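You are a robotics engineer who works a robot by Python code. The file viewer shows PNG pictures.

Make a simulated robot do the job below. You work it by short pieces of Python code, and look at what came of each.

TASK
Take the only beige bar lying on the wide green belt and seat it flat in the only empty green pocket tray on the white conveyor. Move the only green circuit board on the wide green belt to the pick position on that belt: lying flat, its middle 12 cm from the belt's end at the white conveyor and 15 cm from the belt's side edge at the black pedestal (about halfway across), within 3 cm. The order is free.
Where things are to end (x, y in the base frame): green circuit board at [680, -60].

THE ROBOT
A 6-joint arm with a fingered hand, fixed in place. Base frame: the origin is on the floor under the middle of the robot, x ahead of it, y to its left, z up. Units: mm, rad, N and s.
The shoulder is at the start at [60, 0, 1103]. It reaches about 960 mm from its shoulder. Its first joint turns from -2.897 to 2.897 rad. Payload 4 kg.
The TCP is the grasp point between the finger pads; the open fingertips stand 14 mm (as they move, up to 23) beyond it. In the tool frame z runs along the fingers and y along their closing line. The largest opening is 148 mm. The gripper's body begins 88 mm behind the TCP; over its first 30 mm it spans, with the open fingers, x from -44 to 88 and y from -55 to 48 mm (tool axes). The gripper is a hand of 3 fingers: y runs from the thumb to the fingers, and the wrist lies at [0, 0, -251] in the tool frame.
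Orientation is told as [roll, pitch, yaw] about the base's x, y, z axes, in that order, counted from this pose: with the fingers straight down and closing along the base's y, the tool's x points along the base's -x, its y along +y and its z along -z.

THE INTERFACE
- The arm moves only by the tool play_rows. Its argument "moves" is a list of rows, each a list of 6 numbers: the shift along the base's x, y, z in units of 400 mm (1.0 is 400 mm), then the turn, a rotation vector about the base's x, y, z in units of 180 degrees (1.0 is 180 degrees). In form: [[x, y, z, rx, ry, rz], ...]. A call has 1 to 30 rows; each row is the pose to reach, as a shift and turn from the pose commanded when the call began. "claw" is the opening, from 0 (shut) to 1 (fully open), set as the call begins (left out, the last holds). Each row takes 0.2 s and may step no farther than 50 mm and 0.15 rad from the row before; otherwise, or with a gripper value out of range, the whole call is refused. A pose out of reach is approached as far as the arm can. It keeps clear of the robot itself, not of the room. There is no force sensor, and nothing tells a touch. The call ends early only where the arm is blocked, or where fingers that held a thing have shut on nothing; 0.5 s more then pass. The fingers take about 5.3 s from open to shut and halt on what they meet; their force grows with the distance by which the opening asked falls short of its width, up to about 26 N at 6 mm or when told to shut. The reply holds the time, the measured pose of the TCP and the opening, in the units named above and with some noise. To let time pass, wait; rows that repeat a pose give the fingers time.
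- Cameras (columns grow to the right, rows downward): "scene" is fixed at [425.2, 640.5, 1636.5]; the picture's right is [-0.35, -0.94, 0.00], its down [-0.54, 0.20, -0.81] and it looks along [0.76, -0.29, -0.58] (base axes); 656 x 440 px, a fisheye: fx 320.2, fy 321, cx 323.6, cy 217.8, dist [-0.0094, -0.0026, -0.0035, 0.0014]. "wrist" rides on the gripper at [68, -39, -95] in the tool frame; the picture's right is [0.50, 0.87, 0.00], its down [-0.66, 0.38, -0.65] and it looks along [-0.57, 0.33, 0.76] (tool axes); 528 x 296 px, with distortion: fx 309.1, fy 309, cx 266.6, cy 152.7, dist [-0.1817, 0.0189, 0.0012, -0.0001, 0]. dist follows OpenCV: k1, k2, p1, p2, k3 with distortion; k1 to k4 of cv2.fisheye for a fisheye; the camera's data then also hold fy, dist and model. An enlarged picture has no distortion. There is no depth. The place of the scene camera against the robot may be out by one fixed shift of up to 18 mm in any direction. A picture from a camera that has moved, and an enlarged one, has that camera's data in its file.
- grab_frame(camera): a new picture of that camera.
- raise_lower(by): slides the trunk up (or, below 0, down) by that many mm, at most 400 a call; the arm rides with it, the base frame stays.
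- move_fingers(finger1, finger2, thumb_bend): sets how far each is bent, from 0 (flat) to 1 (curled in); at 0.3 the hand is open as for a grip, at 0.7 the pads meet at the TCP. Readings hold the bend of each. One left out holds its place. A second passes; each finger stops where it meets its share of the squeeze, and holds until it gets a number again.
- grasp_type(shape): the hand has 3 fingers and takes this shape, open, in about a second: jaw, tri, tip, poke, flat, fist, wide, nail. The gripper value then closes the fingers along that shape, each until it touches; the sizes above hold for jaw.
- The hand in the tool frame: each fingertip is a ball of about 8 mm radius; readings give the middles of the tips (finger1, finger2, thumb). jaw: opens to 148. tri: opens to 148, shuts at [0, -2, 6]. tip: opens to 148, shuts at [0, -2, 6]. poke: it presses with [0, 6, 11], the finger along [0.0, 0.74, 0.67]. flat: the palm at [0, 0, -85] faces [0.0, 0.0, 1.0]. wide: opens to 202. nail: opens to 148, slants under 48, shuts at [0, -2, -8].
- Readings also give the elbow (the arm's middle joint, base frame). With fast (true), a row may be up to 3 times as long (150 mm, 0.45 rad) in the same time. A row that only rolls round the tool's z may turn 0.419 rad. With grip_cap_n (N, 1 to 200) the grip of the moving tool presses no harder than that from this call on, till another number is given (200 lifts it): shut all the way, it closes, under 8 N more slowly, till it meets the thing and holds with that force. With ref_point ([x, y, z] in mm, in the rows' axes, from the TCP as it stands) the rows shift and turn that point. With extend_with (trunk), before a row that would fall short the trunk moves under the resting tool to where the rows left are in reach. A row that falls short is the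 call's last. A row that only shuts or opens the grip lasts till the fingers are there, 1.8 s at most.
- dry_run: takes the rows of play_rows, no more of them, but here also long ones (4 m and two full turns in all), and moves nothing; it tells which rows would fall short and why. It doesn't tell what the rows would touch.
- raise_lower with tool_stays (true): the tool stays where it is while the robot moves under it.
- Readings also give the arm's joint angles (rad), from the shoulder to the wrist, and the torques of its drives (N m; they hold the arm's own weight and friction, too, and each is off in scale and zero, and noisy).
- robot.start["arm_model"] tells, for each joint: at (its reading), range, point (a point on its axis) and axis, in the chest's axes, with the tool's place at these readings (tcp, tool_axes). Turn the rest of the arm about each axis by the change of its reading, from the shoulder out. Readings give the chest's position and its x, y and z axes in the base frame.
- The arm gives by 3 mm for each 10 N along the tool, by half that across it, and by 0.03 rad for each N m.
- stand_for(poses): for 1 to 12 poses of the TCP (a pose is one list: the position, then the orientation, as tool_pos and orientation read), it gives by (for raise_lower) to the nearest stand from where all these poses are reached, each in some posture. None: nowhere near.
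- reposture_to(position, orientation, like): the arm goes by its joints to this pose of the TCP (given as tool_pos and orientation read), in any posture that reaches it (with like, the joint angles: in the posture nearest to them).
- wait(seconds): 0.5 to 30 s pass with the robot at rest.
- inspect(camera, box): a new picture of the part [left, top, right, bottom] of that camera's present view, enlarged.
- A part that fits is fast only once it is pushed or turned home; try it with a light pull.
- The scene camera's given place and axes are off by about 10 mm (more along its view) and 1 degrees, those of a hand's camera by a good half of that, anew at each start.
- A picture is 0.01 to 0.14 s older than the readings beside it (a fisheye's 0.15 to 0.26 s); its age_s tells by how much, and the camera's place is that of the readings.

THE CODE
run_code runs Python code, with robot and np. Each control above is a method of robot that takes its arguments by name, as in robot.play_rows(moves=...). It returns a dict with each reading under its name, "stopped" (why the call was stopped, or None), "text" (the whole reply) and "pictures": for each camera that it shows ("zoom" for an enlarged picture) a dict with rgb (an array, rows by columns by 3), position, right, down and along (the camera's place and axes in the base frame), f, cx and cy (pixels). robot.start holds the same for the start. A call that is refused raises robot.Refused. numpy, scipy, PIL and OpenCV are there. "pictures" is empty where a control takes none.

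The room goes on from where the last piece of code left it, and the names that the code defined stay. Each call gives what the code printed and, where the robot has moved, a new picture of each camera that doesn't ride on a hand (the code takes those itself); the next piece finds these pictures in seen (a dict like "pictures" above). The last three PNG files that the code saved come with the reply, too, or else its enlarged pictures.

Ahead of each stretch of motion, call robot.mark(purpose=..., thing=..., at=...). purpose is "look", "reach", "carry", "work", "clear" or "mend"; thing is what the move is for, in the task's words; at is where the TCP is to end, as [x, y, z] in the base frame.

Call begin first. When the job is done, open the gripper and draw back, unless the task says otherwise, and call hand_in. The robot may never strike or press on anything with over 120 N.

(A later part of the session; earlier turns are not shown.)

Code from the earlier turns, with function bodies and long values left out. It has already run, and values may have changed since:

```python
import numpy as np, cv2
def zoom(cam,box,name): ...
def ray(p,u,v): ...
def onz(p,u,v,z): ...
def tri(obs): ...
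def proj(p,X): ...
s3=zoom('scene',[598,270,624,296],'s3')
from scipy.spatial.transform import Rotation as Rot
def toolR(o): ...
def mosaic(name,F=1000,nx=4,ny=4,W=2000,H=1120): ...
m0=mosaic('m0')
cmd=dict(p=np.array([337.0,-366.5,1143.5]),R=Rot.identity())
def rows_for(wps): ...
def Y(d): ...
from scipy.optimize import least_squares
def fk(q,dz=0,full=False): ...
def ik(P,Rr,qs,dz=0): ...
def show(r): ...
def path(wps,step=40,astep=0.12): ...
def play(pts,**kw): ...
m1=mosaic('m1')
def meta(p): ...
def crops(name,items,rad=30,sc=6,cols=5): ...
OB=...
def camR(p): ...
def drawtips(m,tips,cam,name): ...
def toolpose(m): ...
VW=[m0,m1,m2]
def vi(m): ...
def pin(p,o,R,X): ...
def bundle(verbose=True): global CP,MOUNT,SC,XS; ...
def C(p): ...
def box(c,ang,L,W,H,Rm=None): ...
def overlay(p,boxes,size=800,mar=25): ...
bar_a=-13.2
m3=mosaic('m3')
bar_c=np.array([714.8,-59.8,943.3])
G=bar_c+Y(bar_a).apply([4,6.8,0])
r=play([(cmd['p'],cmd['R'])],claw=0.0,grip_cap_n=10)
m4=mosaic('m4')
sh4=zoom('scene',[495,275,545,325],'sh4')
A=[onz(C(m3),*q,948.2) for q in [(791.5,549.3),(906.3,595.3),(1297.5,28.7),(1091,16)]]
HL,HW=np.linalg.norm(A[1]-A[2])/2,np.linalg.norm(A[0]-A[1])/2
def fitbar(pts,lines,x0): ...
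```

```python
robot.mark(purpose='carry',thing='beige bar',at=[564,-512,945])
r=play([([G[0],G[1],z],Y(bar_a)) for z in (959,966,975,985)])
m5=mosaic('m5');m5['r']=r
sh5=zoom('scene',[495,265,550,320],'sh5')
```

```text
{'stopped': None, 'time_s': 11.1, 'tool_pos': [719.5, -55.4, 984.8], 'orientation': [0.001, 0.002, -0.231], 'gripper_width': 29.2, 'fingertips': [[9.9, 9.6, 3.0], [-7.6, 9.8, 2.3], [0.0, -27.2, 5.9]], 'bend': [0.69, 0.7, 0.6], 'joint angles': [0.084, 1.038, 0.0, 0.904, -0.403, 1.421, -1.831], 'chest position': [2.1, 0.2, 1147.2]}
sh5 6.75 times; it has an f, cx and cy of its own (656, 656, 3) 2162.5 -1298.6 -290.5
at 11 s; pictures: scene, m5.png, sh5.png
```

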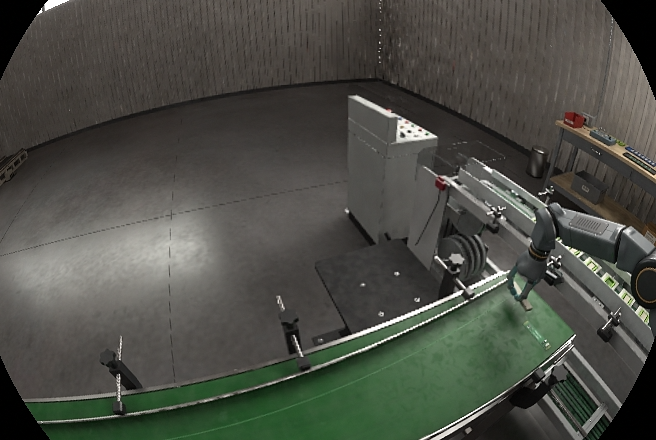

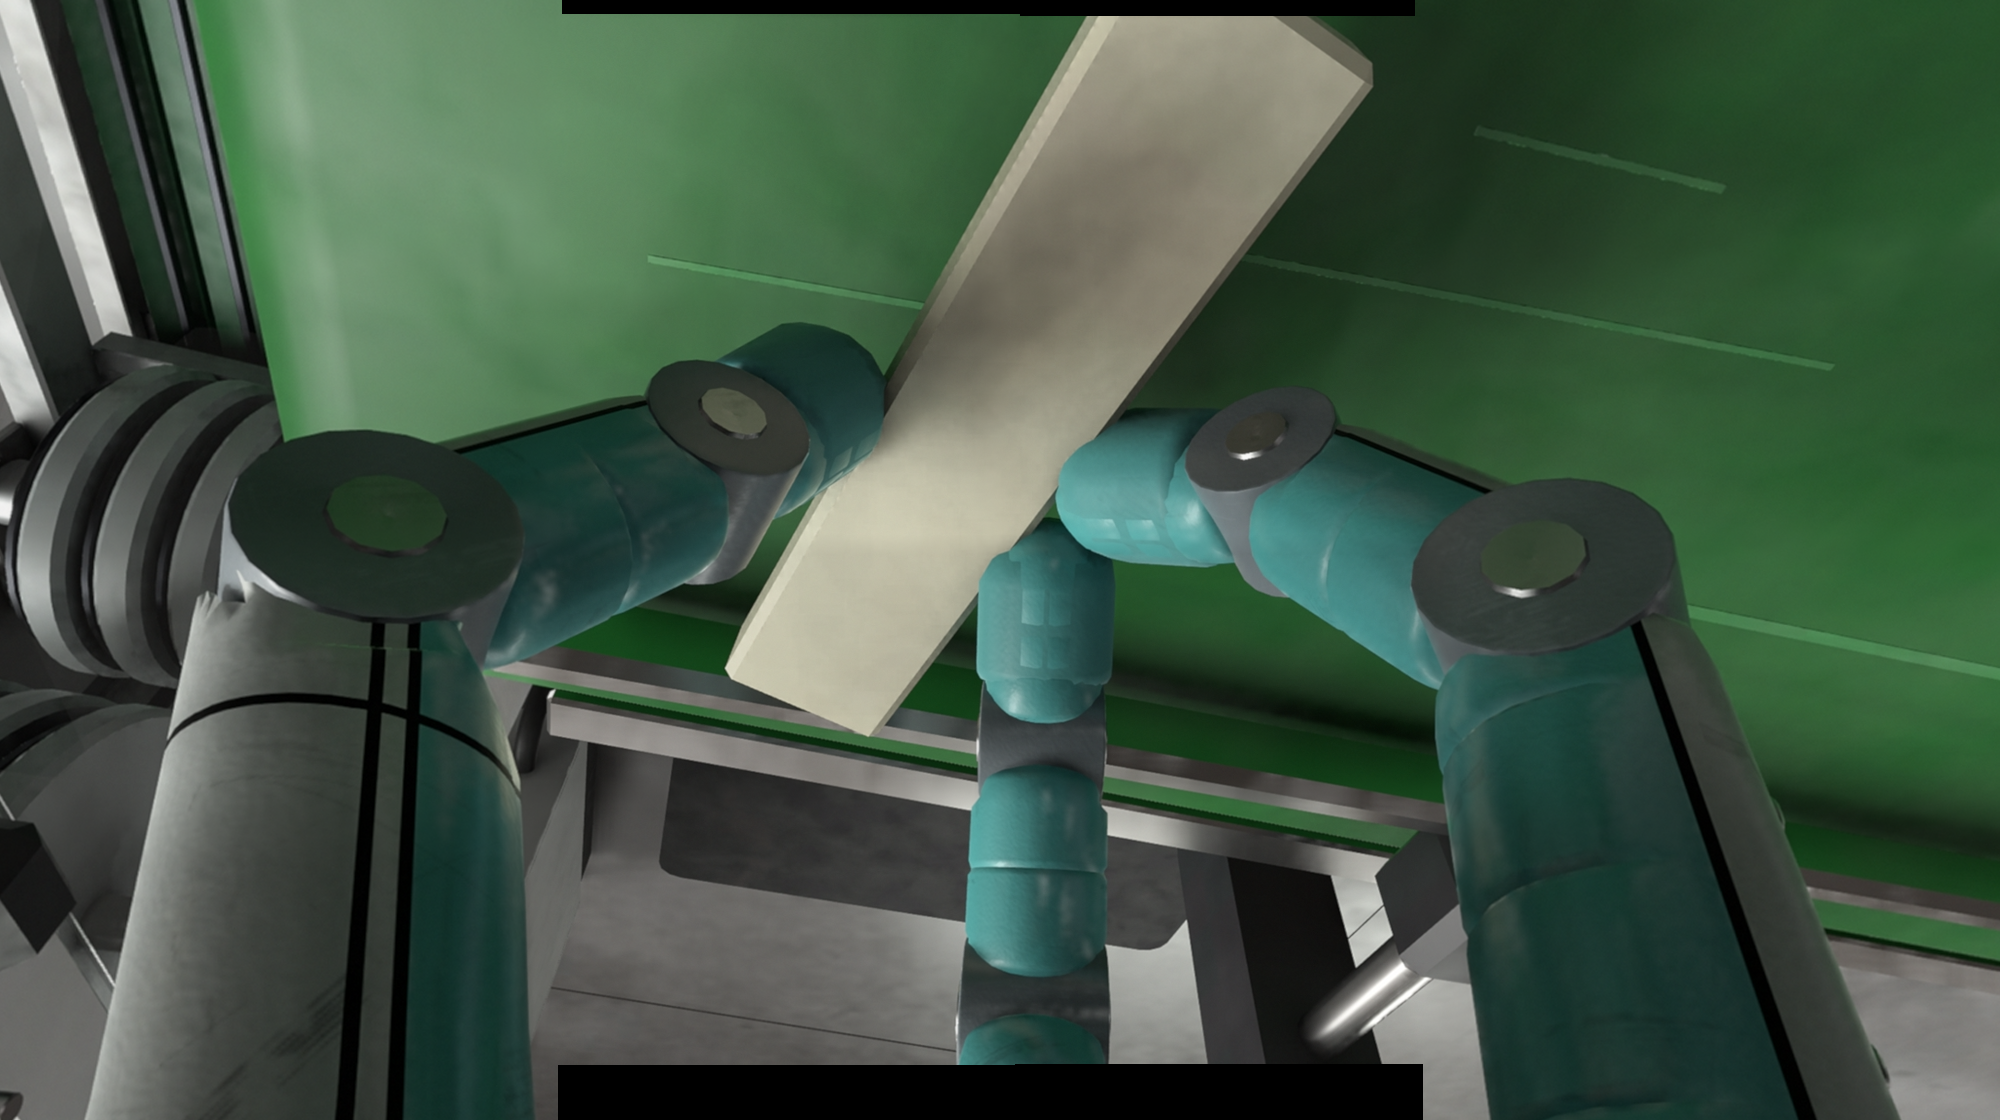

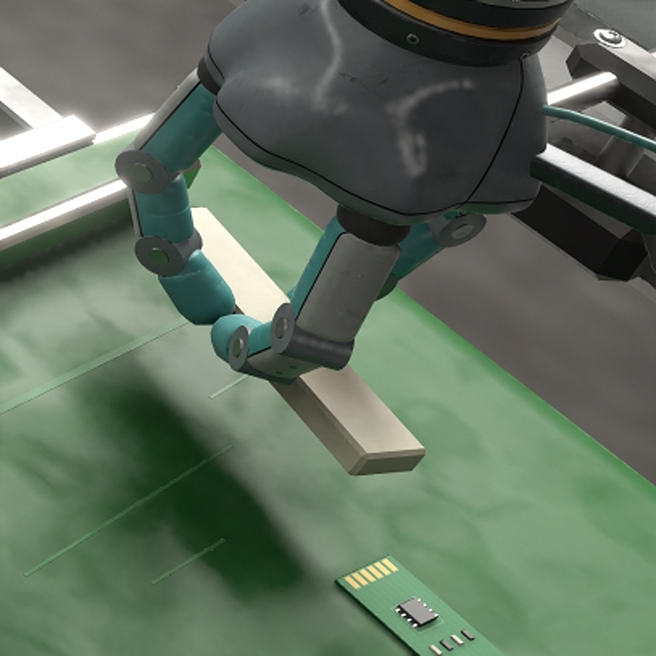

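```python
VW.append(m5)
for k,q in dict(sc1=(1476,130.5),sc2=(1724,189.5),sc3=(1833,367.5),sc4=(648,259)).items(): OB[k].append((m5,*q))
bundle(False)
bx=fitbar([(m5,1,-1,731,679.5),(m5,1,1,867,736),(m5,-1,1,1364,81),(sh5,-1,1,366,453.5),(sh5,-1,-1,423,447),(sh5,1,-1,205,207)],[(m5,-1,1115,20)],[715,-60,973,0,0,-13])
print('in tool',m5['T'][1].T@(bx[:3]-m5['T'][0]))
for dz in (56,45,0,-50):
  q=np.array(r['joint angles'])
  for P,y in [([620,-320,1030],-60),([575,-470,1025],-90),([565,-512,1020],-90),([565,-512,1005],-90),([565,-512,975],-90),([565,-512,943],-90)]:
    q,e=ik(np.array(P),Y(y),q,dz);print(dz,P,y,q,round(e,1))
for P in ([565,-512,1020],[565,-512,990],[565,-512,943]):
    print(robot.dry_run(moves=rows_for([([620,-320,1030],Y(-60)),(P,Y(-90))]))['text'])
```

```text
mount [-0.82 -1.94  0.88  0.02 -0.89 -0.07] [0.31 0.27 0.52 0.19 0.17 0.13] 
scene [ 12.68   6.4  -11.27   1.48  -0.96  -0.92] 
poses [[ 0.33 -0.36 -0.03 -0.   -0.05 -0.02]
 [-0.05  0.06  0.2  -0.01 -0.09 -0.03]
 [-0.15  0.58 -0.52 -0.01  0.13  0.06]
 [-0.09 -0.52  0.36  0.07 -0.02 -0.01]
 [ 0.36 -0.32  0.   -0.04 -0.01 -0.06]
 [-0.41  0.62 -0.03  0.03  0.02 -0.  ]] 
caps [8.61 7.78] {0: array([[ 66.52, -46.5 ],
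       [ 78.8 , -14.06]]), 2: array([[ 62.08, -43.53],
       [ 55.33,  -9.46]]), 3: array([[ 61.84, -44.05],
       [ 54.85, -11.62]])} sd b1 [0.48 0.48 0.63] cost 56.95886610497136
bar [713.21 -62.11 973.68   4.16  -0.54 -13.09] res [-1.  -0.4  0.3  0.1 -0.3  0.3  0.8  0.8  1.7  1.7 -2.2 -1.3 -0.7]
in tool [ 4.45 -8.75 10.58]
56 [620, -320, 1030] -60 [ 0.52  0.95  0.    0.99 -0.41  1.43 -1.45] 0.0
56 [575, -470, 1025] -90 [ 0.74  1.27  0.    0.31 -0.61  1.9  -1.35] 0.0
56 [565, -512, 1020] -90 [ 0.79  1.32  0.    0.22 -0.62  1.92 -1.41] 15.5
56 [565, -512, 1005] -90 [ 0.79  1.34  0.    0.22 -0.61  1.89 -1.4 ] 13.8
56 [565, -512, 975] -90 [ 0.79  1.38  0.    0.22 -0.58  1.84 -1.37] 11.1
56 [565, -512, 943] -90 [ 0.79  1.43  0.    0.22 -0.56  1.79 -1.35] 9.4
45 [620, -320, 1030] -60 [ 0.52  0.94  0.    0.97 -0.42  1.46 -1.46] 0.0
45 [575, -470, 1025] -90 [ 0.74  1.29  0.    0.22 -0.66  2.   -1.4 ] 0.9
45 [565, -512, 1020] -90 [ 0.79  1.3   0.    0.22 -0.63  1.93 -1.42] 16.8
45 [565, -512, 1005] -90 [ 0.79  1.32  0.    0.22 -0.62  1.91 -1.41] 15.0
45 [565, -512, 975] -90 [ 0.79  1.37  0.    0.22 -0.59  1.86 -1.38] 12.0
45 [565, -512, 943] -90 [ 0.79  1.41  0.    0.22 -0.56  1.81 -1.36] 9.8
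0 [620, -320, 1030] -60 [ 0.52  0.91  0.    0.88 -0.48  1.61 -1.52] 0.0
0 [575, -470, 1025] -90 [ 0.74  1.23  0.    0.22 -0.7   2.07 -1.44] 8.3
0 [565, -512, 1020] -90 [ 0.79  1.24  0.    0.22 -0.66  2.   -1.46] 23.8
0 [565, -512, 1005] -90 [ 0.79  1.26  0.    0.22 -0.65  1.98 -1.44] 21.3
0 [565, -512, 975] -90 [ 0.79  1.3   0.    0.22 -0.63  1.93 -1.42] 16.8
0 [565, -512, 943] -90 [ 0.79  1.35  0.    0.22 -0.6   1.88 -1.39] 13.2
-50 [620, -320, 1030] -60 [ 0.52  0.9   0.    0.74 -0.57  1.81 -1.61] 0.0
-50 [575, -470, 1025] -90 [ 0.74  1.16  0.    0.22 -0.74  2.14 -1.48] 19.0
-50 [565, -512, 1020] -90 [ 0.79  1.17  0.    0.22 -0.7   2.07 -1.49] 34.1
-50 [565, -512, 1005] -90 [ 0.79  1.19  0.    0.22 -0.69  2.05 -1.48] 30.7
-50 [565, -512, 975] -90 [ 0.79  1.23  0.    0.22 -0.67  2.01 -1.46] 24.7
-50 [565, -512, 943] -90 [ 0.79  1.28  0.    0.22 -0.64  1.96 -1.43] 19.4
would fall short: row 2 (row 2: the arm is stretched; short by 48.0 mm and 0.122 rad; no clear posture reaches the last pose from here; it does with the tool turned by [0.0, -0.524, 0.0] rad about the base axes; with extend_with the robot looks for a place from which the rows are in reach)
fingertips at the last pose, as now bent (base frame): [[574.0, -502.0, 1019.0], [574.0, -519.0, 1018.0], [538.0, -512.0, 1015.0]]
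would fall short: row 2 (row 2: the arm is stretched; short by 38.0 mm and 0.087 rad; no clear posture reaches the last pose from here; it does with the tool turned by [0.0, -0.524, 0.0] rad about the base axes; with extend_with the robot looks for a place from which the rows are in reach)
fingertips at the last pose, as now bent (base frame): [[574.0, -502.0, 989.0], [574.0, -519.0, 988.0], [538.0, -512.0, 985.0]]
would fall short: row 2 (row 2: the arm is stretched; short by 28.0 mm and 0.07 rad; no clear posture reaches the last pose from here; it does with the tool turned by [-0.192, -0.192, 0.0] rad about the base axes; with extend_with the robot looks for a place from which the rows are in reach)
fingertips at the last pose, as now bent (base frame): [[574.0, -502.0, 942.0], [574.0, -519.0, 941.0], [538.0, -512.0, 938.0]]
at 11 s; pictures: scene
```

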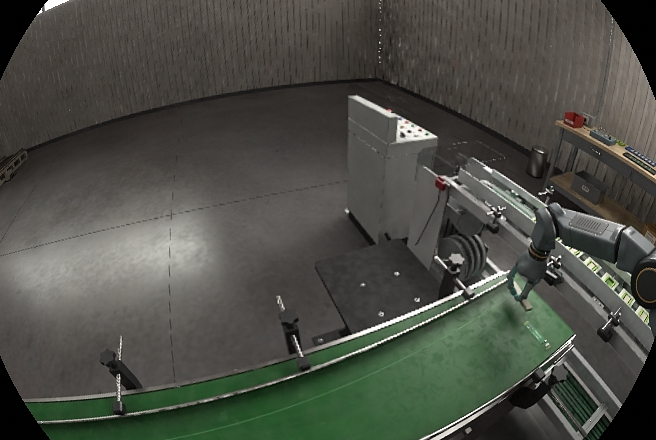

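```python
def L(ax,ay=0,yaw=-90): return Rot.from_rotvec(np.radians([-ax,-ay,0]))*Y(yaw)
qn=np.array([.79,1.2,0,.5,-.5,1.6,-1.3])
for ax,ay in [(6,0),(8,0),(10,0),(12,0),(14,0),(6,3),(8,2),(8,4),(12,5),(10,8)]:
    o=[]
    for P in ([565,-512,1025],[565,-512,990],[565,-512,960],[565,-512,941]):
        q,e=ik(np.array(P),L(ax,ay),qn,45.6)
        t=robot.dry_run(moves=rows_for([([620,-320,1030],L(ax/2,ay/2,-60)),(P,L(ax,ay))]))['text']
        o.append((P[2],round(float(q[3]),2),round(float(e),1),t.startswith('every')))
    print(ax,ay,o)
```

```text
6 0 [(1025, 0.22, 3.3, False), (990, 0.33, 0.0, True), (960, 0.44, 0.0, True), (941, 0.47, 0.0, True)]
8 0 [(1025, 0.36, 0.0, True), (990, 0.5, 0.0, True), (960, 0.56, 0.0, True), (941, 0.58, 0.0, True)]
10 0 [(1025, 0.52, 0.0, True), (990, 0.61, 0.0, True), (960, 0.65, 0.0, True), (941, 0.67, 0.0, True)]
12 0 [(1025, 0.62, 0.0, True), (990, 0.69, 0.0, True), (960, 0.72, 0.0, True), (941, 0.74, 0.0, True)]
14 0 [(1025, 0.69, 0.0, True), (990, 0.75, 0.0, True), (960, 0.79, 0.0, True), (941, 0.8, 0.0, True)]
6 3 [(1025, 0.46, 0.0, True), (990, 0.56, 0.0, True), (960, 0.61, 0.0, True), (941, 0.63, 0.0, True)]
8 2 [(1025, 0.52, 0.0, True), (990, 0.61, 0.0, True), (960, 0.65, 0.0, True), (941, 0.67, 0.0, True)]
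8 4 [(1025, 0.62, 0.0, True), (990, 0.69, 0.0, True), (960, 0.73, 0.0, True), (941, 0.75, 0.0, True)]
12 5 [(1025, 0.8, 0.0, True), (990, 0.85, 0.0, True), (960, 0.88, 0.0, True), (941, 0.89, 0.0, True)]
10 8 [(1025, 0.83, 0.0, True), (990, 0.88, 0.0, True), (960, 0.91, 0.0, True), (941, 0.92, 0.0, True)]
at 11 s; pictures: scene
```

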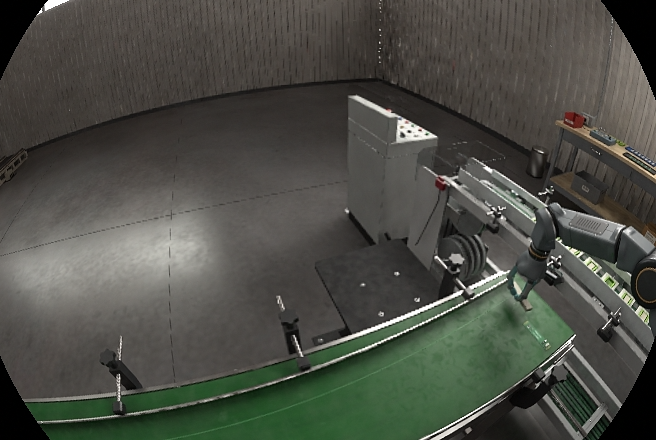

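```python
from scipy.interpolate import PchipInterpolator
from scipy.spatial.transform import Slerp
def smooth(wps,n):
    P=np.array([cmd['p']]+[w[0] for w in wps],float);Rs=Rot.concatenate([cmd['R']]+[w[1] for w in wps])
    s=np.r_[0,np.cumsum(np.linalg.norm(np.diff(P,axis=0),axis=1))];s/=s[-1]
    v=np.minimum(np.minimum(np.arange(1,n+1),np.arange(n,0,-1)),3.);u=np.clip(np.cumsum(v)/v.sum(),0,1)
    return [(PchipInterpolator(s,P)(k),Slerp(s,Rs)(k)) for k in u]
pts=smooth([([705,-110,1025],L(1,0,-22)),([630,-310,1040],L(6,0,-62)),([575,-465,1035],L(9,0,-87)),([565,-510,1025],L(9))],17)
print(robot.dry_run(moves=rows_for(pts))['text'])
r=play(pts)
m6=mosaic('m6');m6['r']=r
sh6=zoom('scene',[590,240,650,300],'sh6')
```

```text
every row is in reach
fingertips at the last pose, as now bent (base frame): [[574.0, -501.0, 1022.0], [574.0, -518.0, 1024.0], [538.0, -511.0, 1020.0]]
{'stopped': None, 'time_s': 15.2, 'tool_pos': [565.4, -510.8, 1026.7], 'orientation': [0.002, -0.161, -1.573], 'gripper_width': 31.4, 'fingertips': [[9.0, 9.1, 1.8], [-6.7, 9.0, 2.6], [0.0, -27.2, 5.9]], 'bend': [0.69, 0.7, 0.59], 'joint angles': [0.75, 1.162, 0.0, 0.513, -0.604, 1.621, -1.215], 'chest position': [-0.1, -1.3, 1148.3]}
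sh6 3.15 times; it has an f, cx and cy of its own (656, 656, 3) 1007.1 -1125.0 57.4
at 15 s; pictures: scene, m6.png, sh6.png
```

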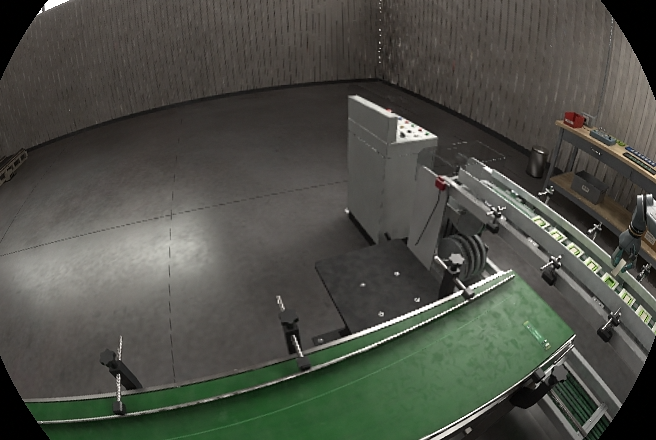

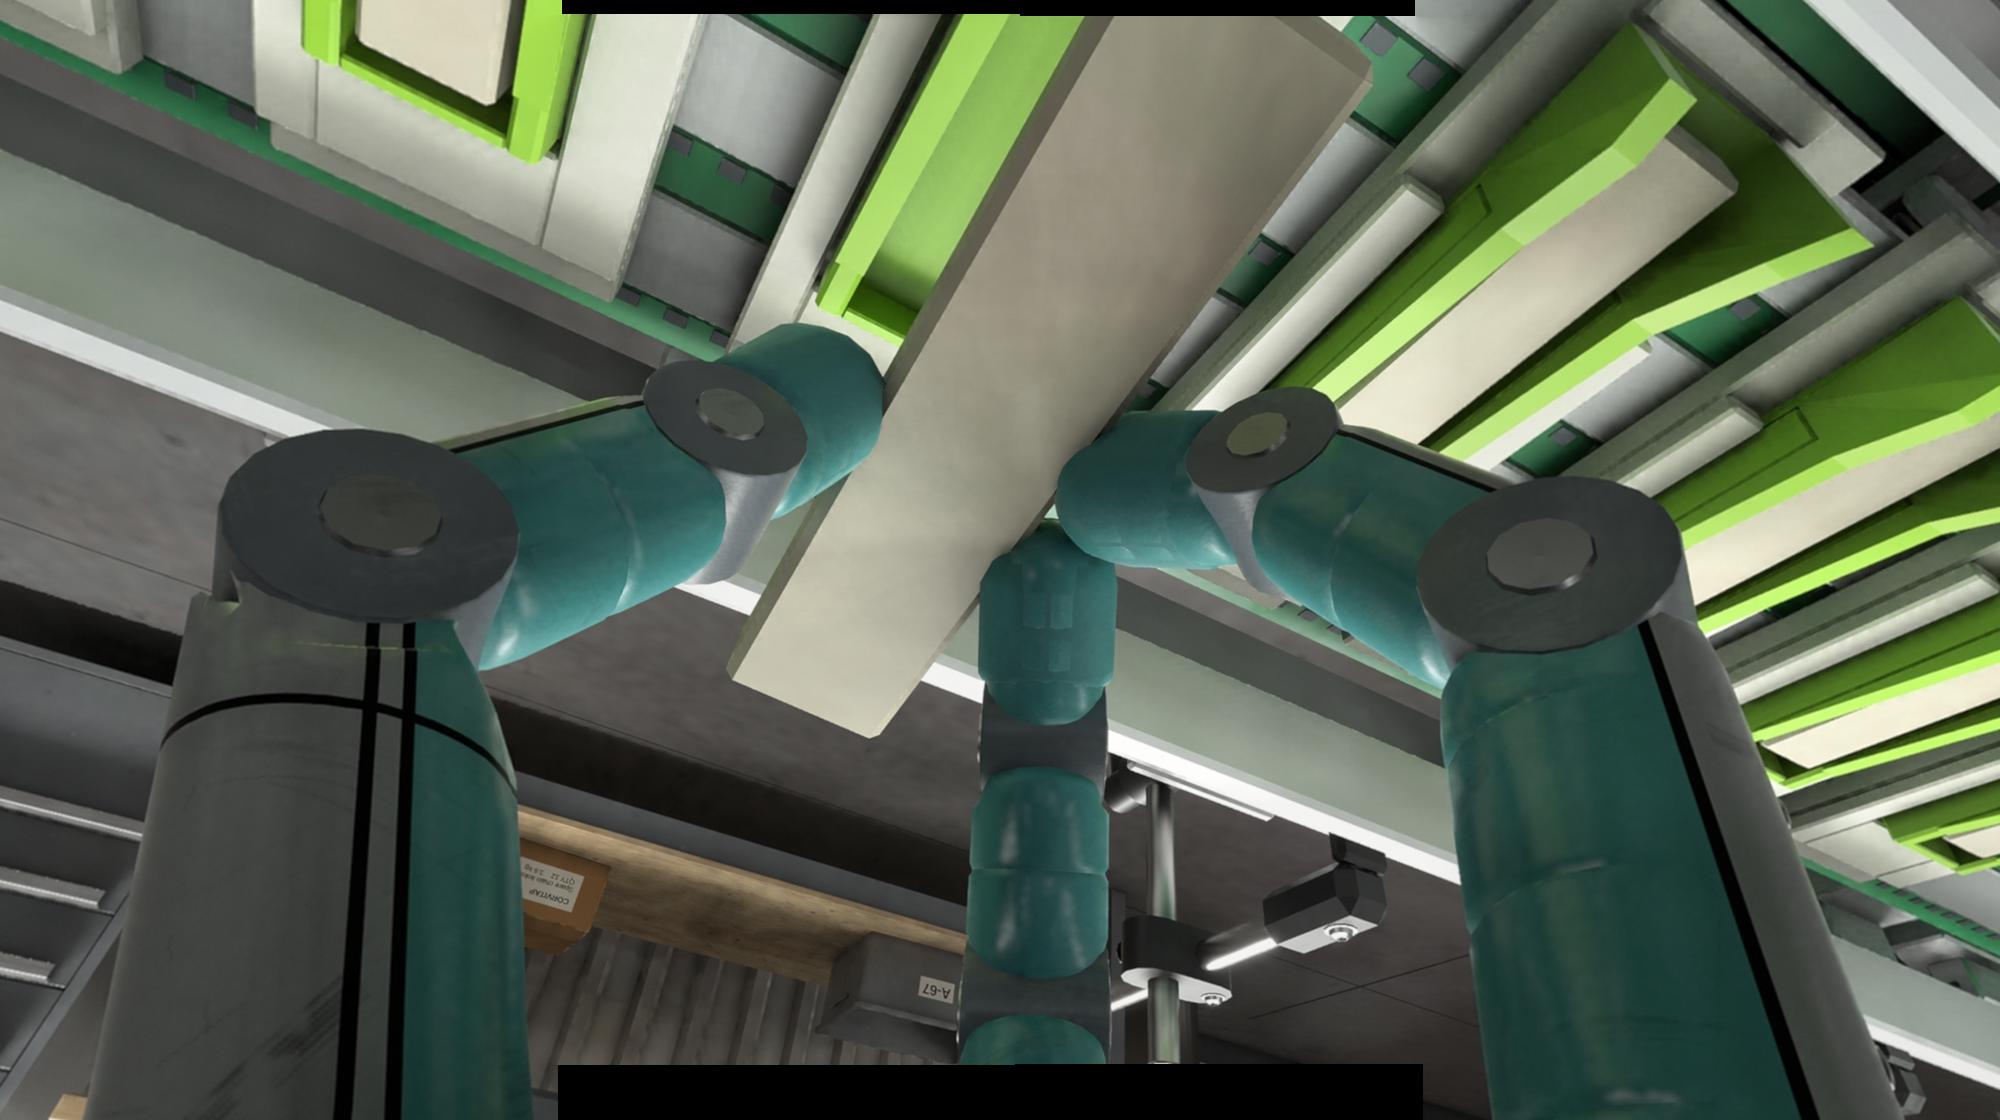

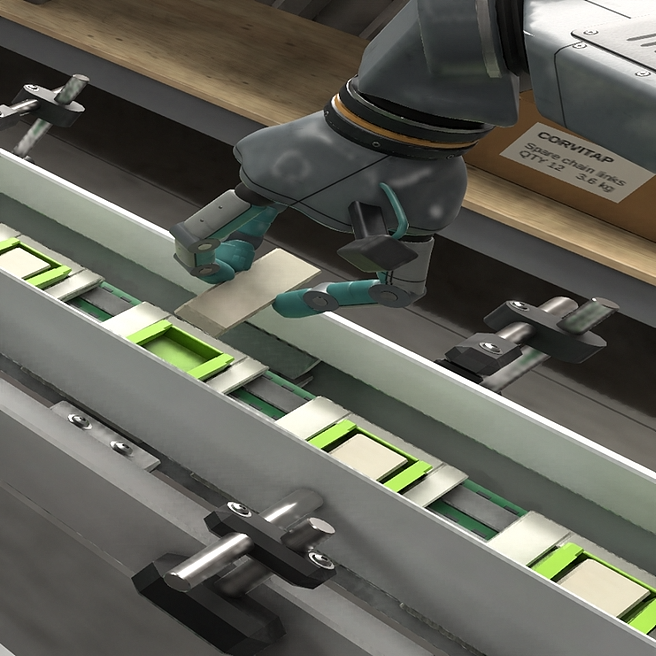

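```python
s6=zoom('scene',[612,286,638,312],'s6')
print(proj(C(s6),[XS['barc'],XS['barc2']]))
a,b=proj(C(s6),[XS['barc'],XS['barc2']]).round()
crops('c',[(m6,358,40),(m0,224,18),(s6,*a),(m6,493,104),(m1,299,53),(s6,*b),(m6,838,310),(s3,385,315),(s3,238,236),(m6,1865,242),(m1,504,624),(m0,470,693),(m6,1690,95),(m1,529,559),(m0,493,631),(m6,525,150),(m1,276,60),(m0,195,102)],rad=23,sc=7,cols=6)
```

```text
s6 6.52 times; it has an f, cx and cy of its own (656, 656, 3) 2088.6 -2762.3 -508.7
[[417.45 325.94]
 [316.11 268.96]]
at 15 s; pictures: s6.png, c.png
```

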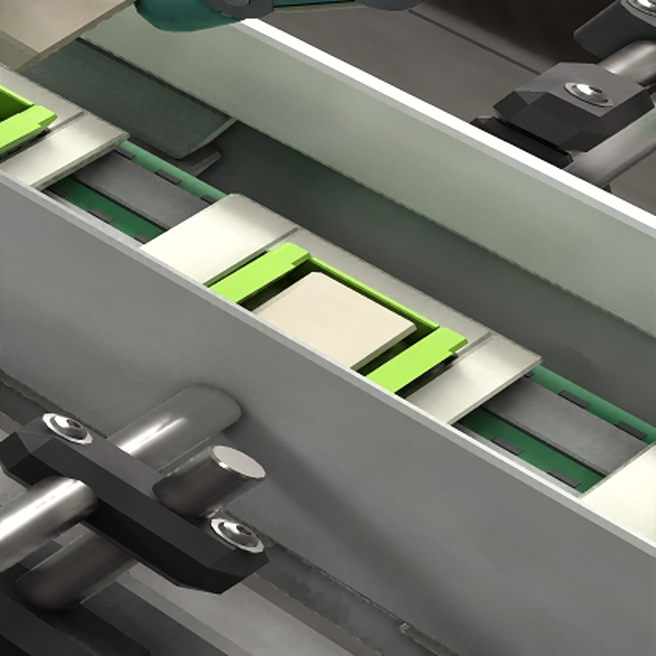

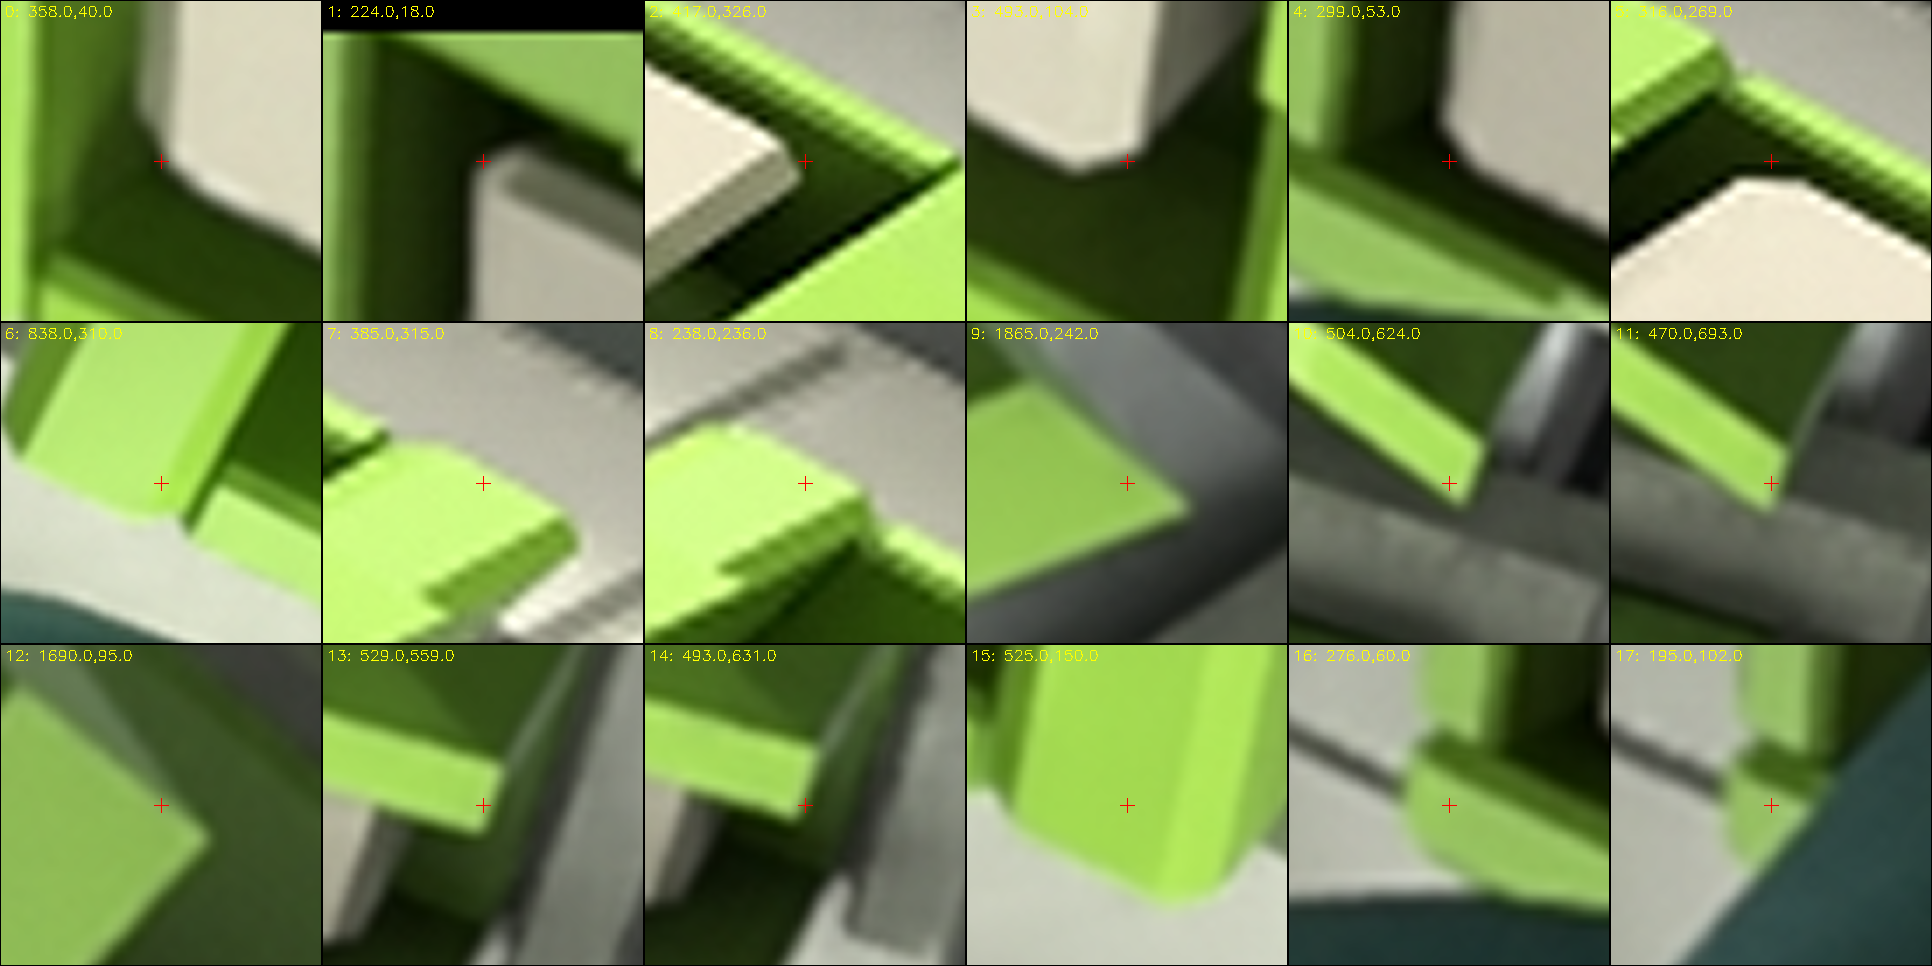

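```python
VW.append(m6)
OB.update({
'barc':[(m6,363,44),(m0,225.7,21),(s6,413,323)],
'barc2':[(m6,486,106),(m1,302.5,55),(s6,315.5,271.8)],
'ei':[(m6,835,315),(s3,379,309.3)],
'eo':[(m6,818,306.5),(s3,396,319.5)],
'h1':[(m6,1874,246),(m1,506.2,627.4),(m0,470,697.2)],
'h2':[(m6,1851,227.5),(m1,509,618.5),(m0,472.5,688.7)],
'h3':[(m6,1697,100),(m1,528.8,563.2),(m0,492,633.4)],
'h4':[(m6,1669.5,78),(m1,532,553.7),(m0,495,623)],
})
for k in ('scr3','scr4'): OB[k]=OB[k][:2]
bundle()
zt=XS['ei'][2]
print('+x wall end top', onz(C(s3),245,237,zt),onz(C(s3),229,227.7,zt))
print('-x wall top inner',onz(C(m6),864,262,zt),onz(C(m6),1010,16,zt),'outer',onz(C(m6),835,260,zt),onz(C(m6),962,15,zt))
zh=XS['h1'][2];print('horns of empty',[onz(C(m1),*q,zh) for q in [(592,381.5),(588,394),(562.5,467),(559,478)]])
print('ramp start',[onz(C(m1),*q,zt) for q in [(510,343),(506,355),(490.5,412.5),(486.5,422)]])
print('left tray bar +y end',onz(C(m1),626,210.5,XS['barc'][2]))
for z in (918,919,920,921,922): print(z,'floor',onz(C(m6),872,268,z),onz(C(m6),925,292,z),onz(C(s3),229,262,z))
bx=fitbar([(m6,1,-1,733,680.5),(m6,1,1,869,738),(m6,-1,1,1363,81),(sh6,-1,1,177,309),(sh6,-1,-1,216,333),(sh6,1,-1,320,269),(sh6,1,1,278,248)],[(m6,-1,1113,20)],[556,-508,1015,4,-9,-90])
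print('in tool',m6['T'][1].T@(bx[:3]-m6['T'][0]))
```

```text
b1 [645.09 -49.98 939.26] [0.8 0.9 0.4 0.3]
b2 [645.32 -24.6  939.22] [0.5 0.6 0.5 0.6]
b3 [535.22 -50.2  939.27] [0.8 0.6 0.5 0.6]
b4 [535.31 -24.6  939.23] [1.5 0.4 0.5 0.4]
cap [559.11 -42.7  944.4 ] [1.1 0.1 0.3 0.5]
sc1 [670.68  -4.86 937.9 ] [1.  0.4 1.3 0.5 0.5 0.4 0.1]
sc2 [667.51  33.14 938.09] [0.1 0.5 0.7 0.6 0.5 0.3 0.3]
sc3 [685.71  70.7  938.16] [1.5 0.7 0.5 1.1 0.3 0.3 0.4]
sc4 [ 722.07 -111.22  938.15] [1.3 2.8 1.1 0.2 0.2]
scr1 [ 427.48 -348.28  958.62] [0.6 0.6 1.9]
scr2 [ 465.56 -348.28  958.77] [0.3 0.5 0.8]
post [ 439.61 -348.28  980.6 ] [0.3 0.8 1.4]
scr3 [ 519.78 -418.04  912.27] [0.6 0.6]
scr4 [ 550.69 -417.76  906.15] [0.1 0.1]
fl1 [938.43 299.98  51.32] [0. 0.]
fl2 [1476.52 -127.88  -46.77] [0.1 0.1]
barc [ 444.88 -564.54  924.11] [1.2 0.6 2.2]
barc2 [ 467.82 -563.26  925.24] [1.2 0.7 1.8]
ei [ 544.18 -570.7   925.95] [0.7 0.7]
eo [ 540.03 -570.98  925.57] [0.2 0.3]
h1 [ 697.8  -445.26  935.42] [0.  0.1 0.1]
h2 [ 690.58 -445.29  935.72] [0.1 0.5 0.3]
h3 [ 646.36 -444.99  937.74] [0.  0.3 0.2]
h4 [ 639.91 -445.11  937.29] [0.2 0.3 0.3]
[[-1.0, 0.0], [6.0, 1.0], [-1.0, -0.0], [6.0, -2.0], [-0.0, -3.0], [-3.0, -2.0], [1.0, -1.0], [0.0, 0.0], [2.0, -2.0], [1.0, 0.0], [0.0, 4.0], [3.0, 13.0], [-1.0, 2.0], [0.0, -0.0], [-3.0, 3.0], [-1.0, 0.0], [-1.0, -1.0], [1.0, -2.0], [18.0, 10.0], [-4.0, 7.0], [9.0, 11.0], [-5.0, 2.0], [-2.0, 0.0], [11.0, -1.0], [4.0, 2.0], [-5.0, 3.0]]
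mount [-0.93 -1.7   0.79  0.22 -0.96 -0.06] [0.27 0.23 0.49 0.15 0.15 0.12] 
scene [  4.99   2.28 -10.72   1.86  -1.63  -0.4 ] 
poses [[ 0.28 -0.52  0.29 -0.01 -0.05  0.04]
 [-0.11  0.05  0.5   0.01 -0.07 -0.  ]
 [-0.22  0.64 -0.64  0.02  0.07  0.04]
 [-0.01 -0.64  0.3   0.05 -0.03  0.02]
 [ 0.44 -0.49 -0.13 -0.04 -0.01 -0.05]
 [-0.33  0.51 -0.12  0.01  0.01  0.02]
 [-0.03  0.41 -0.23  0.03  0.   -0.1 ]] 
caps [8.21 7.49] {0: array([[ 66.53, -46.37],
       [ 78.8 , -13.94]]), 2: array([[ 62.09, -43.32],
       [ 55.22,  -9.09]]), 3: array([[ 61.84, -43.87],
       [ 54.85, -11.59]])} sd b1 [0.43 0.48 0.62] cost 56.23061897654203
+x wall end top [ 577.8  -570.27  925.95] [ 582.1  -570.6   925.95]
-x wall top inner [ 544.15 -554.72  925.95] [ 546.24 -496.24  925.95] outer [ 538.69 -557.65  925.95] [ 539.06 -500.43  925.95]
horns of empty [array([ 536.35, -445.83,  935.42]), array([ 543.  , -445.68,  935.42]), array([ 585.01, -445.53,  935.42]), array([ 591.71, -445.38,  935.42])]
ramp start [array([ 542.43, -480.05,  925.95]), array([ 548.83, -480.26,  925.95]), array([ 580.35, -479.98,  925.95]), array([ 586.14, -480.46,  925.95])]
left tray bar +y end [ 466.55 -455.52  924.11]
918 floor [ 547.15 -560.61  918.  ] [ 559.91 -559.77  918.  ] [ 575.35 -564.75  918.  ]
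919 floor [ 547.03 -559.92  919.  ] [ 559.73 -559.08  919.  ] [ 575.15 -563.04  919.  ]
920 floor [ 546.91 -559.23  920.  ] [ 559.54 -558.4   920.  ] [ 574.94 -561.33  920.  ]
921 floor [ 546.79 -558.54  921.  ] [ 559.35 -557.71  921.  ] [ 574.74 -559.63  921.  ]
922 floor [ 546.67 -557.85  922.  ] [ 559.17 -557.03  922.  ] [ 574.53 -557.92  922.  ]
bar [ 556.75 -507.92 1013.84    5.65  -11.32  -90.14] res [-0.4 -1.3 -0.2  1.2 -2.3 -2.3  1.4 -3.   1.6 -3.3 -1.3  0.4  0.3 -0.6
 -3. ]
in tool [ 4.03 -8.1  11.77]
at 15 s; pictures: none, as the robot has not moved
```

```python
robot.mark(purpose='carry',thing='beige bar',at=[569.3,-509.8,945])
pts=[([566.5,-509.8,1013],L(8.7)),([568,-509.6,995],L(8.1)),([569,-509.5,978],L(7.5)),([569.2,-509.5,967],L(7.1)),([569.2,-509.5,961],L(7))]
print(robot.dry_run(moves=rows_for(pts))['text'])
r=play(pts)
m7=mosaic('m7');m7['r']=r
sh7=zoom('scene',[594,262,628,296],'sh7')
```

```text
every row is in reach
fingertips at the last pose, as now bent (base frame): [[578.0, -501.0, 959.0], [578.0, -517.0, 961.0], [542.0, -511.0, 956.0]]
{'stopped': None, 'time_s': 17.5, 'tool_pos': [567.6, -508.9, 962.4], 'orientation': [0.0, -0.122, -1.572], 'gripper_width': 31.0, 'fingertips': [[9.0, 9.1, 1.8], [-7.0, 8.4, 3.4], [-0.2, -27.3, 5.7]], 'bend': [0.7, 0.7, 0.59], 'joint angles': [0.756, 1.255, 0.0, 0.506, -0.546, 1.543, -1.185], 'chest position': [-0.1, -1.3, 1148.3]}
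sh7 6.07 times; it has an f, cx and cy of its own (656, 656, 3) 1944.8 -2247.1 -227.4
at 18 s; pictures: scene, m7.png, sh7.png
```

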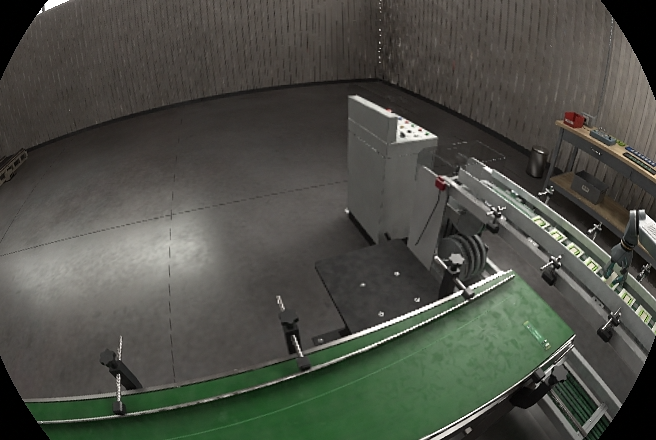

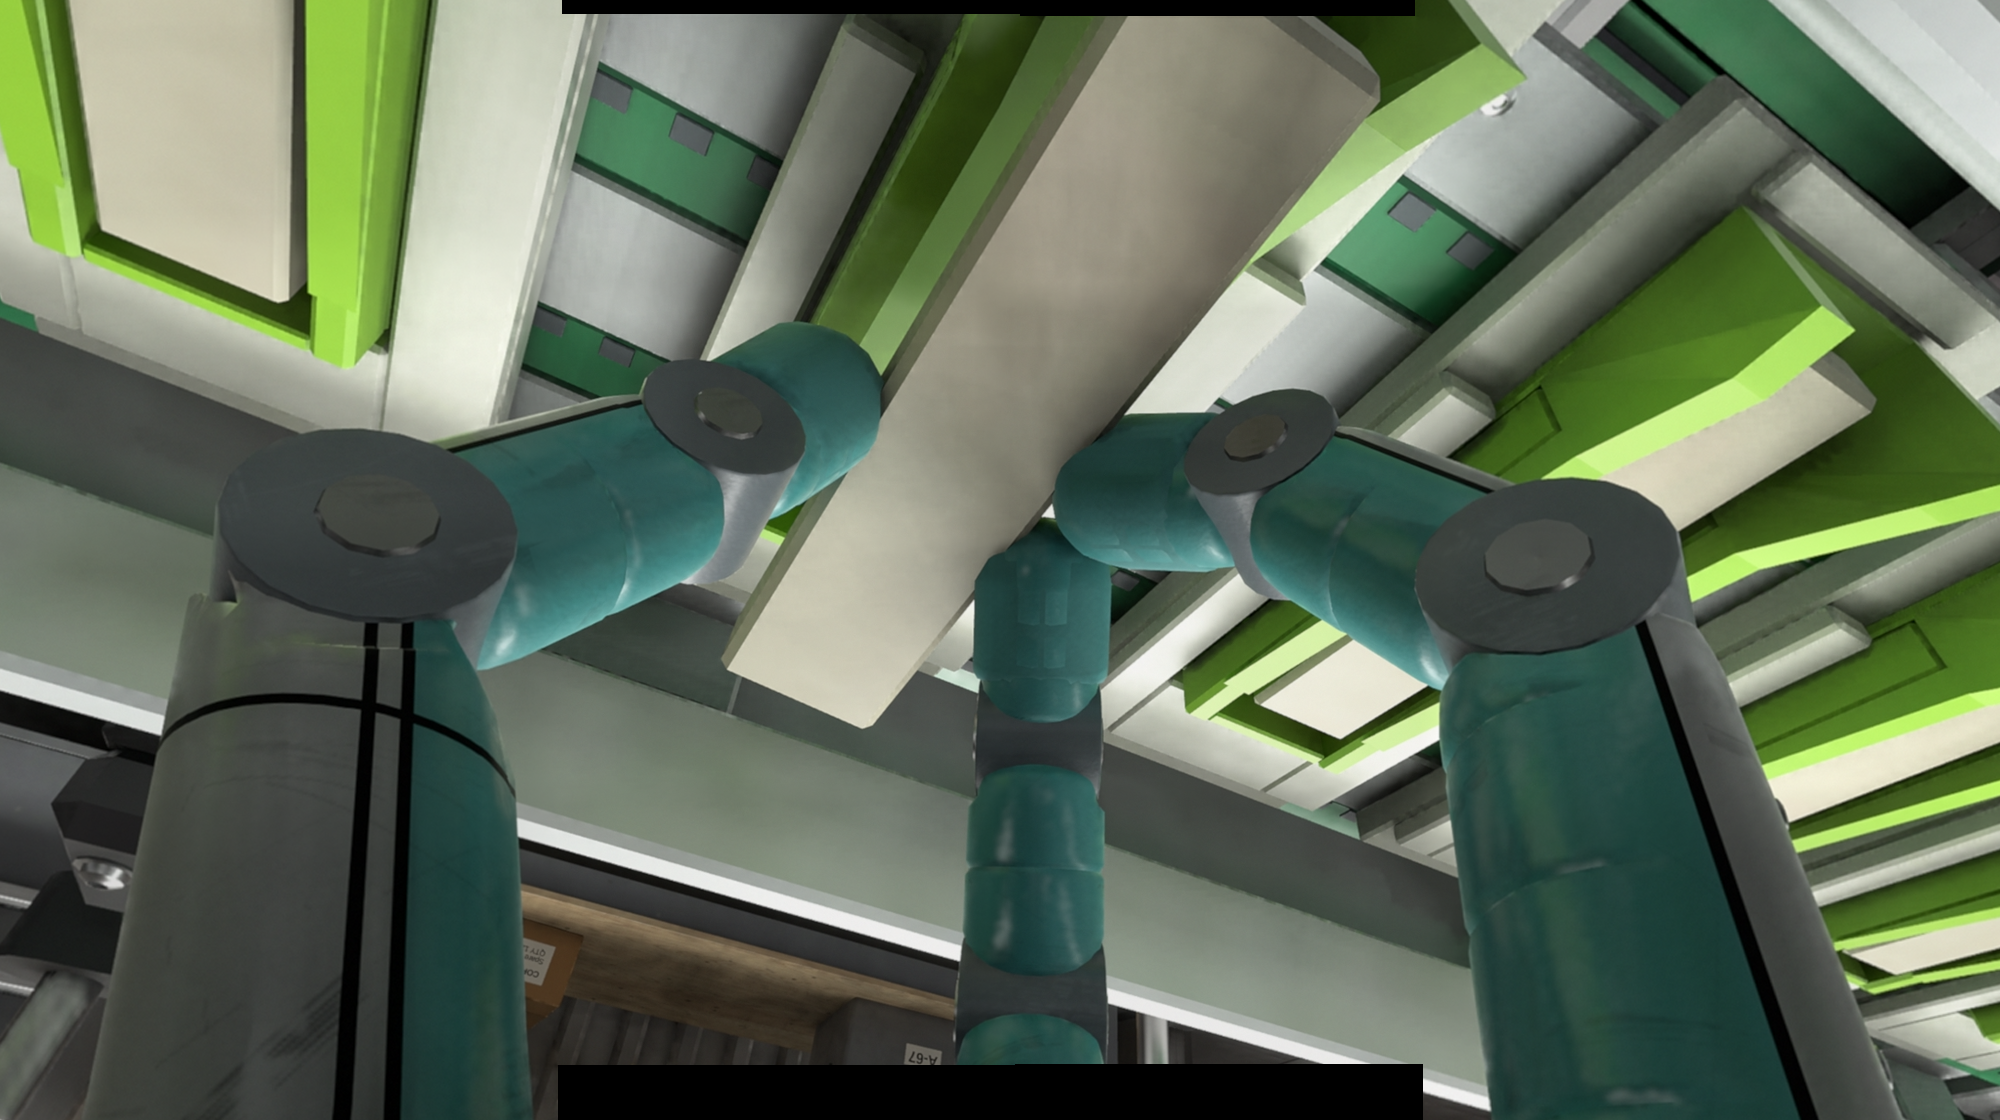

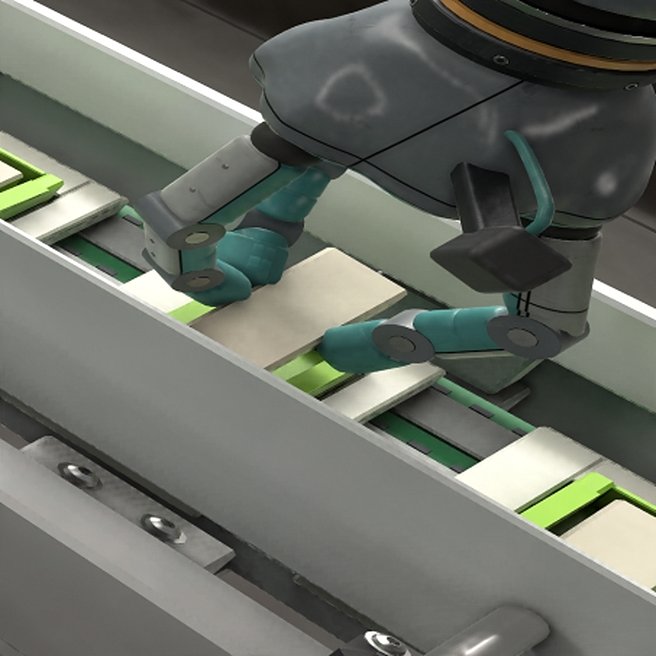

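```python
VW.append(m7)
OB['barc2'].append((m7,276,302));OB['h3'].append((m7,1854,329));OB['h4'].append((m7,1820,305))
OB['e1']=[(m7,1527,77),(m1,559,478),(m0,521,545)];OB['e2']=[(m7,1480,42),(m1,562.5,467),(m0,525,534)]
OB['er']=[(m7,862,339),(m1,510,343)]
bundle(False)
for k in ('barc','barc2','h1','h3','h4','e1','e2','er','ei','eo'): print(k,XS[k],[round(float(np.linalg.norm(proj(C(p),XS[k])[0]-[u,v])),1) for p,u,v in OB[k]])
bx=fitbar([(m7,1,-1,728,671),(m7,1,1,863,728),(m7,-1,1,1370,101),(sh7,1,-1,402,289),(sh7,1,1,331,247)],[(m7,-1,1125,20),(m7,-1,1000,228),(sh7,-1,270,366),(sh7,1,192,324)],[560,-508,950,4,-9,-90])
print('in tool',m7['T'][1].T@(bx[:3]-m7['T'][0]),m7['T'][0])
B=box(bx[:3],0,112,25,10,Rot.from_euler('xyz',bx[3:],degrees=True).as_matrix());print(B)
crops('c',[(m7,728,671),(m7,863,728),(m7,1370,101),(m7,1125,20),(m7,1000,228),(sh7,402,289),(sh7,331,247),(sh7,270,366),(sh7,192,324),(m7,862,339)],rad=24,sc=7)
```

```text
mount [-0.89 -1.71  0.8   0.23 -0.98 -0.06] [0.25 0.23 0.48 0.13 0.13 0.12] 
scene [  5.86   2.14 -10.7    1.86  -1.56  -0.45] 
poses [[ 0.25 -0.48  0.26 -0.02 -0.06  0.03]
 [-0.17  0.02  0.57  0.01 -0.05 -0.03]
 [-0.2   0.63 -0.63  0.01  0.08  0.03]
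 [-0.01 -0.66  0.31  0.06 -0.03  0.02]
 [ 0.45 -0.51 -0.11 -0.04 -0.01 -0.05]
 [-0.32  0.49 -0.11  0.01  0.01  0.02]
 [-0.29  0.36 -0.29  0.04  0.01 -0.14]
 [ 0.32  0.1   0.   -0.03 -0.    0.09]] 
caps [8.28 7.51] {0: array([[ 66.52, -46.41],
       [ 78.8 , -13.94]]), 2: array([[ 62.09, -43.35],
       [ 55.21,  -9.13]]), 3: array([[ 61.84, -43.91],
       [ 54.83, -11.62]])} sd b1 [0.42 0.46 0.62] cost 230.94385146127965
barc [ 444.68 -564.37  924.34] [1.3, 0.4, 2.3]
barc2 [ 467.49 -563.16  925.22] [1.5, 1.2, 1.4, 0.8]
h1 [ 696.28 -445.24  936.59] [0.1, 0.1, 0.2]
h3 [ 645.84 -445.04  938.  ] [0.1, 0.3, 0.6, 0.2]
h4 [ 638.99 -445.14  938.21] [0.5, 0.2, 0.3, 0.4]
e1 [ 588.63 -445.08  938.33] [0.2, 0.6, 0.9]
e2 [ 581.88 -445.14  938.46] [0.1, 0.7, 0.5]
er [ 541.78 -503.7   949.11] [0.8, 87.3]
ei [ 543.89 -570.68  925.97] [0.7, 0.8]
eo [ 539.74 -570.96  925.6 ] [0.3, 0.3]
bar [ 559.06 -506.9   952.06    3.93   -4.97  -90.23] res [-0.3  0.5  0.4  1.1  0.1  0.  -0.   1.7 -1.4  1.9 -0.5  1.3 -1.2 -0.1]
in tool [ 3.98 -8.96  9.48] [ 568.01 -509.7   961.96]
[[ 547.15 -451.57  941.39]
 [ 546.71 -563.15  951.09]
 [ 571.65 -563.1   952.8 ]
 [ 572.09 -451.52  943.1 ]
 [ 546.47 -450.71  951.33]
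 [ 546.02 -562.28  961.03]
 [ 570.97 -562.24  962.74]
 [ 571.41 -450.66  953.04]]
at 18 s; pictures: c.png
```

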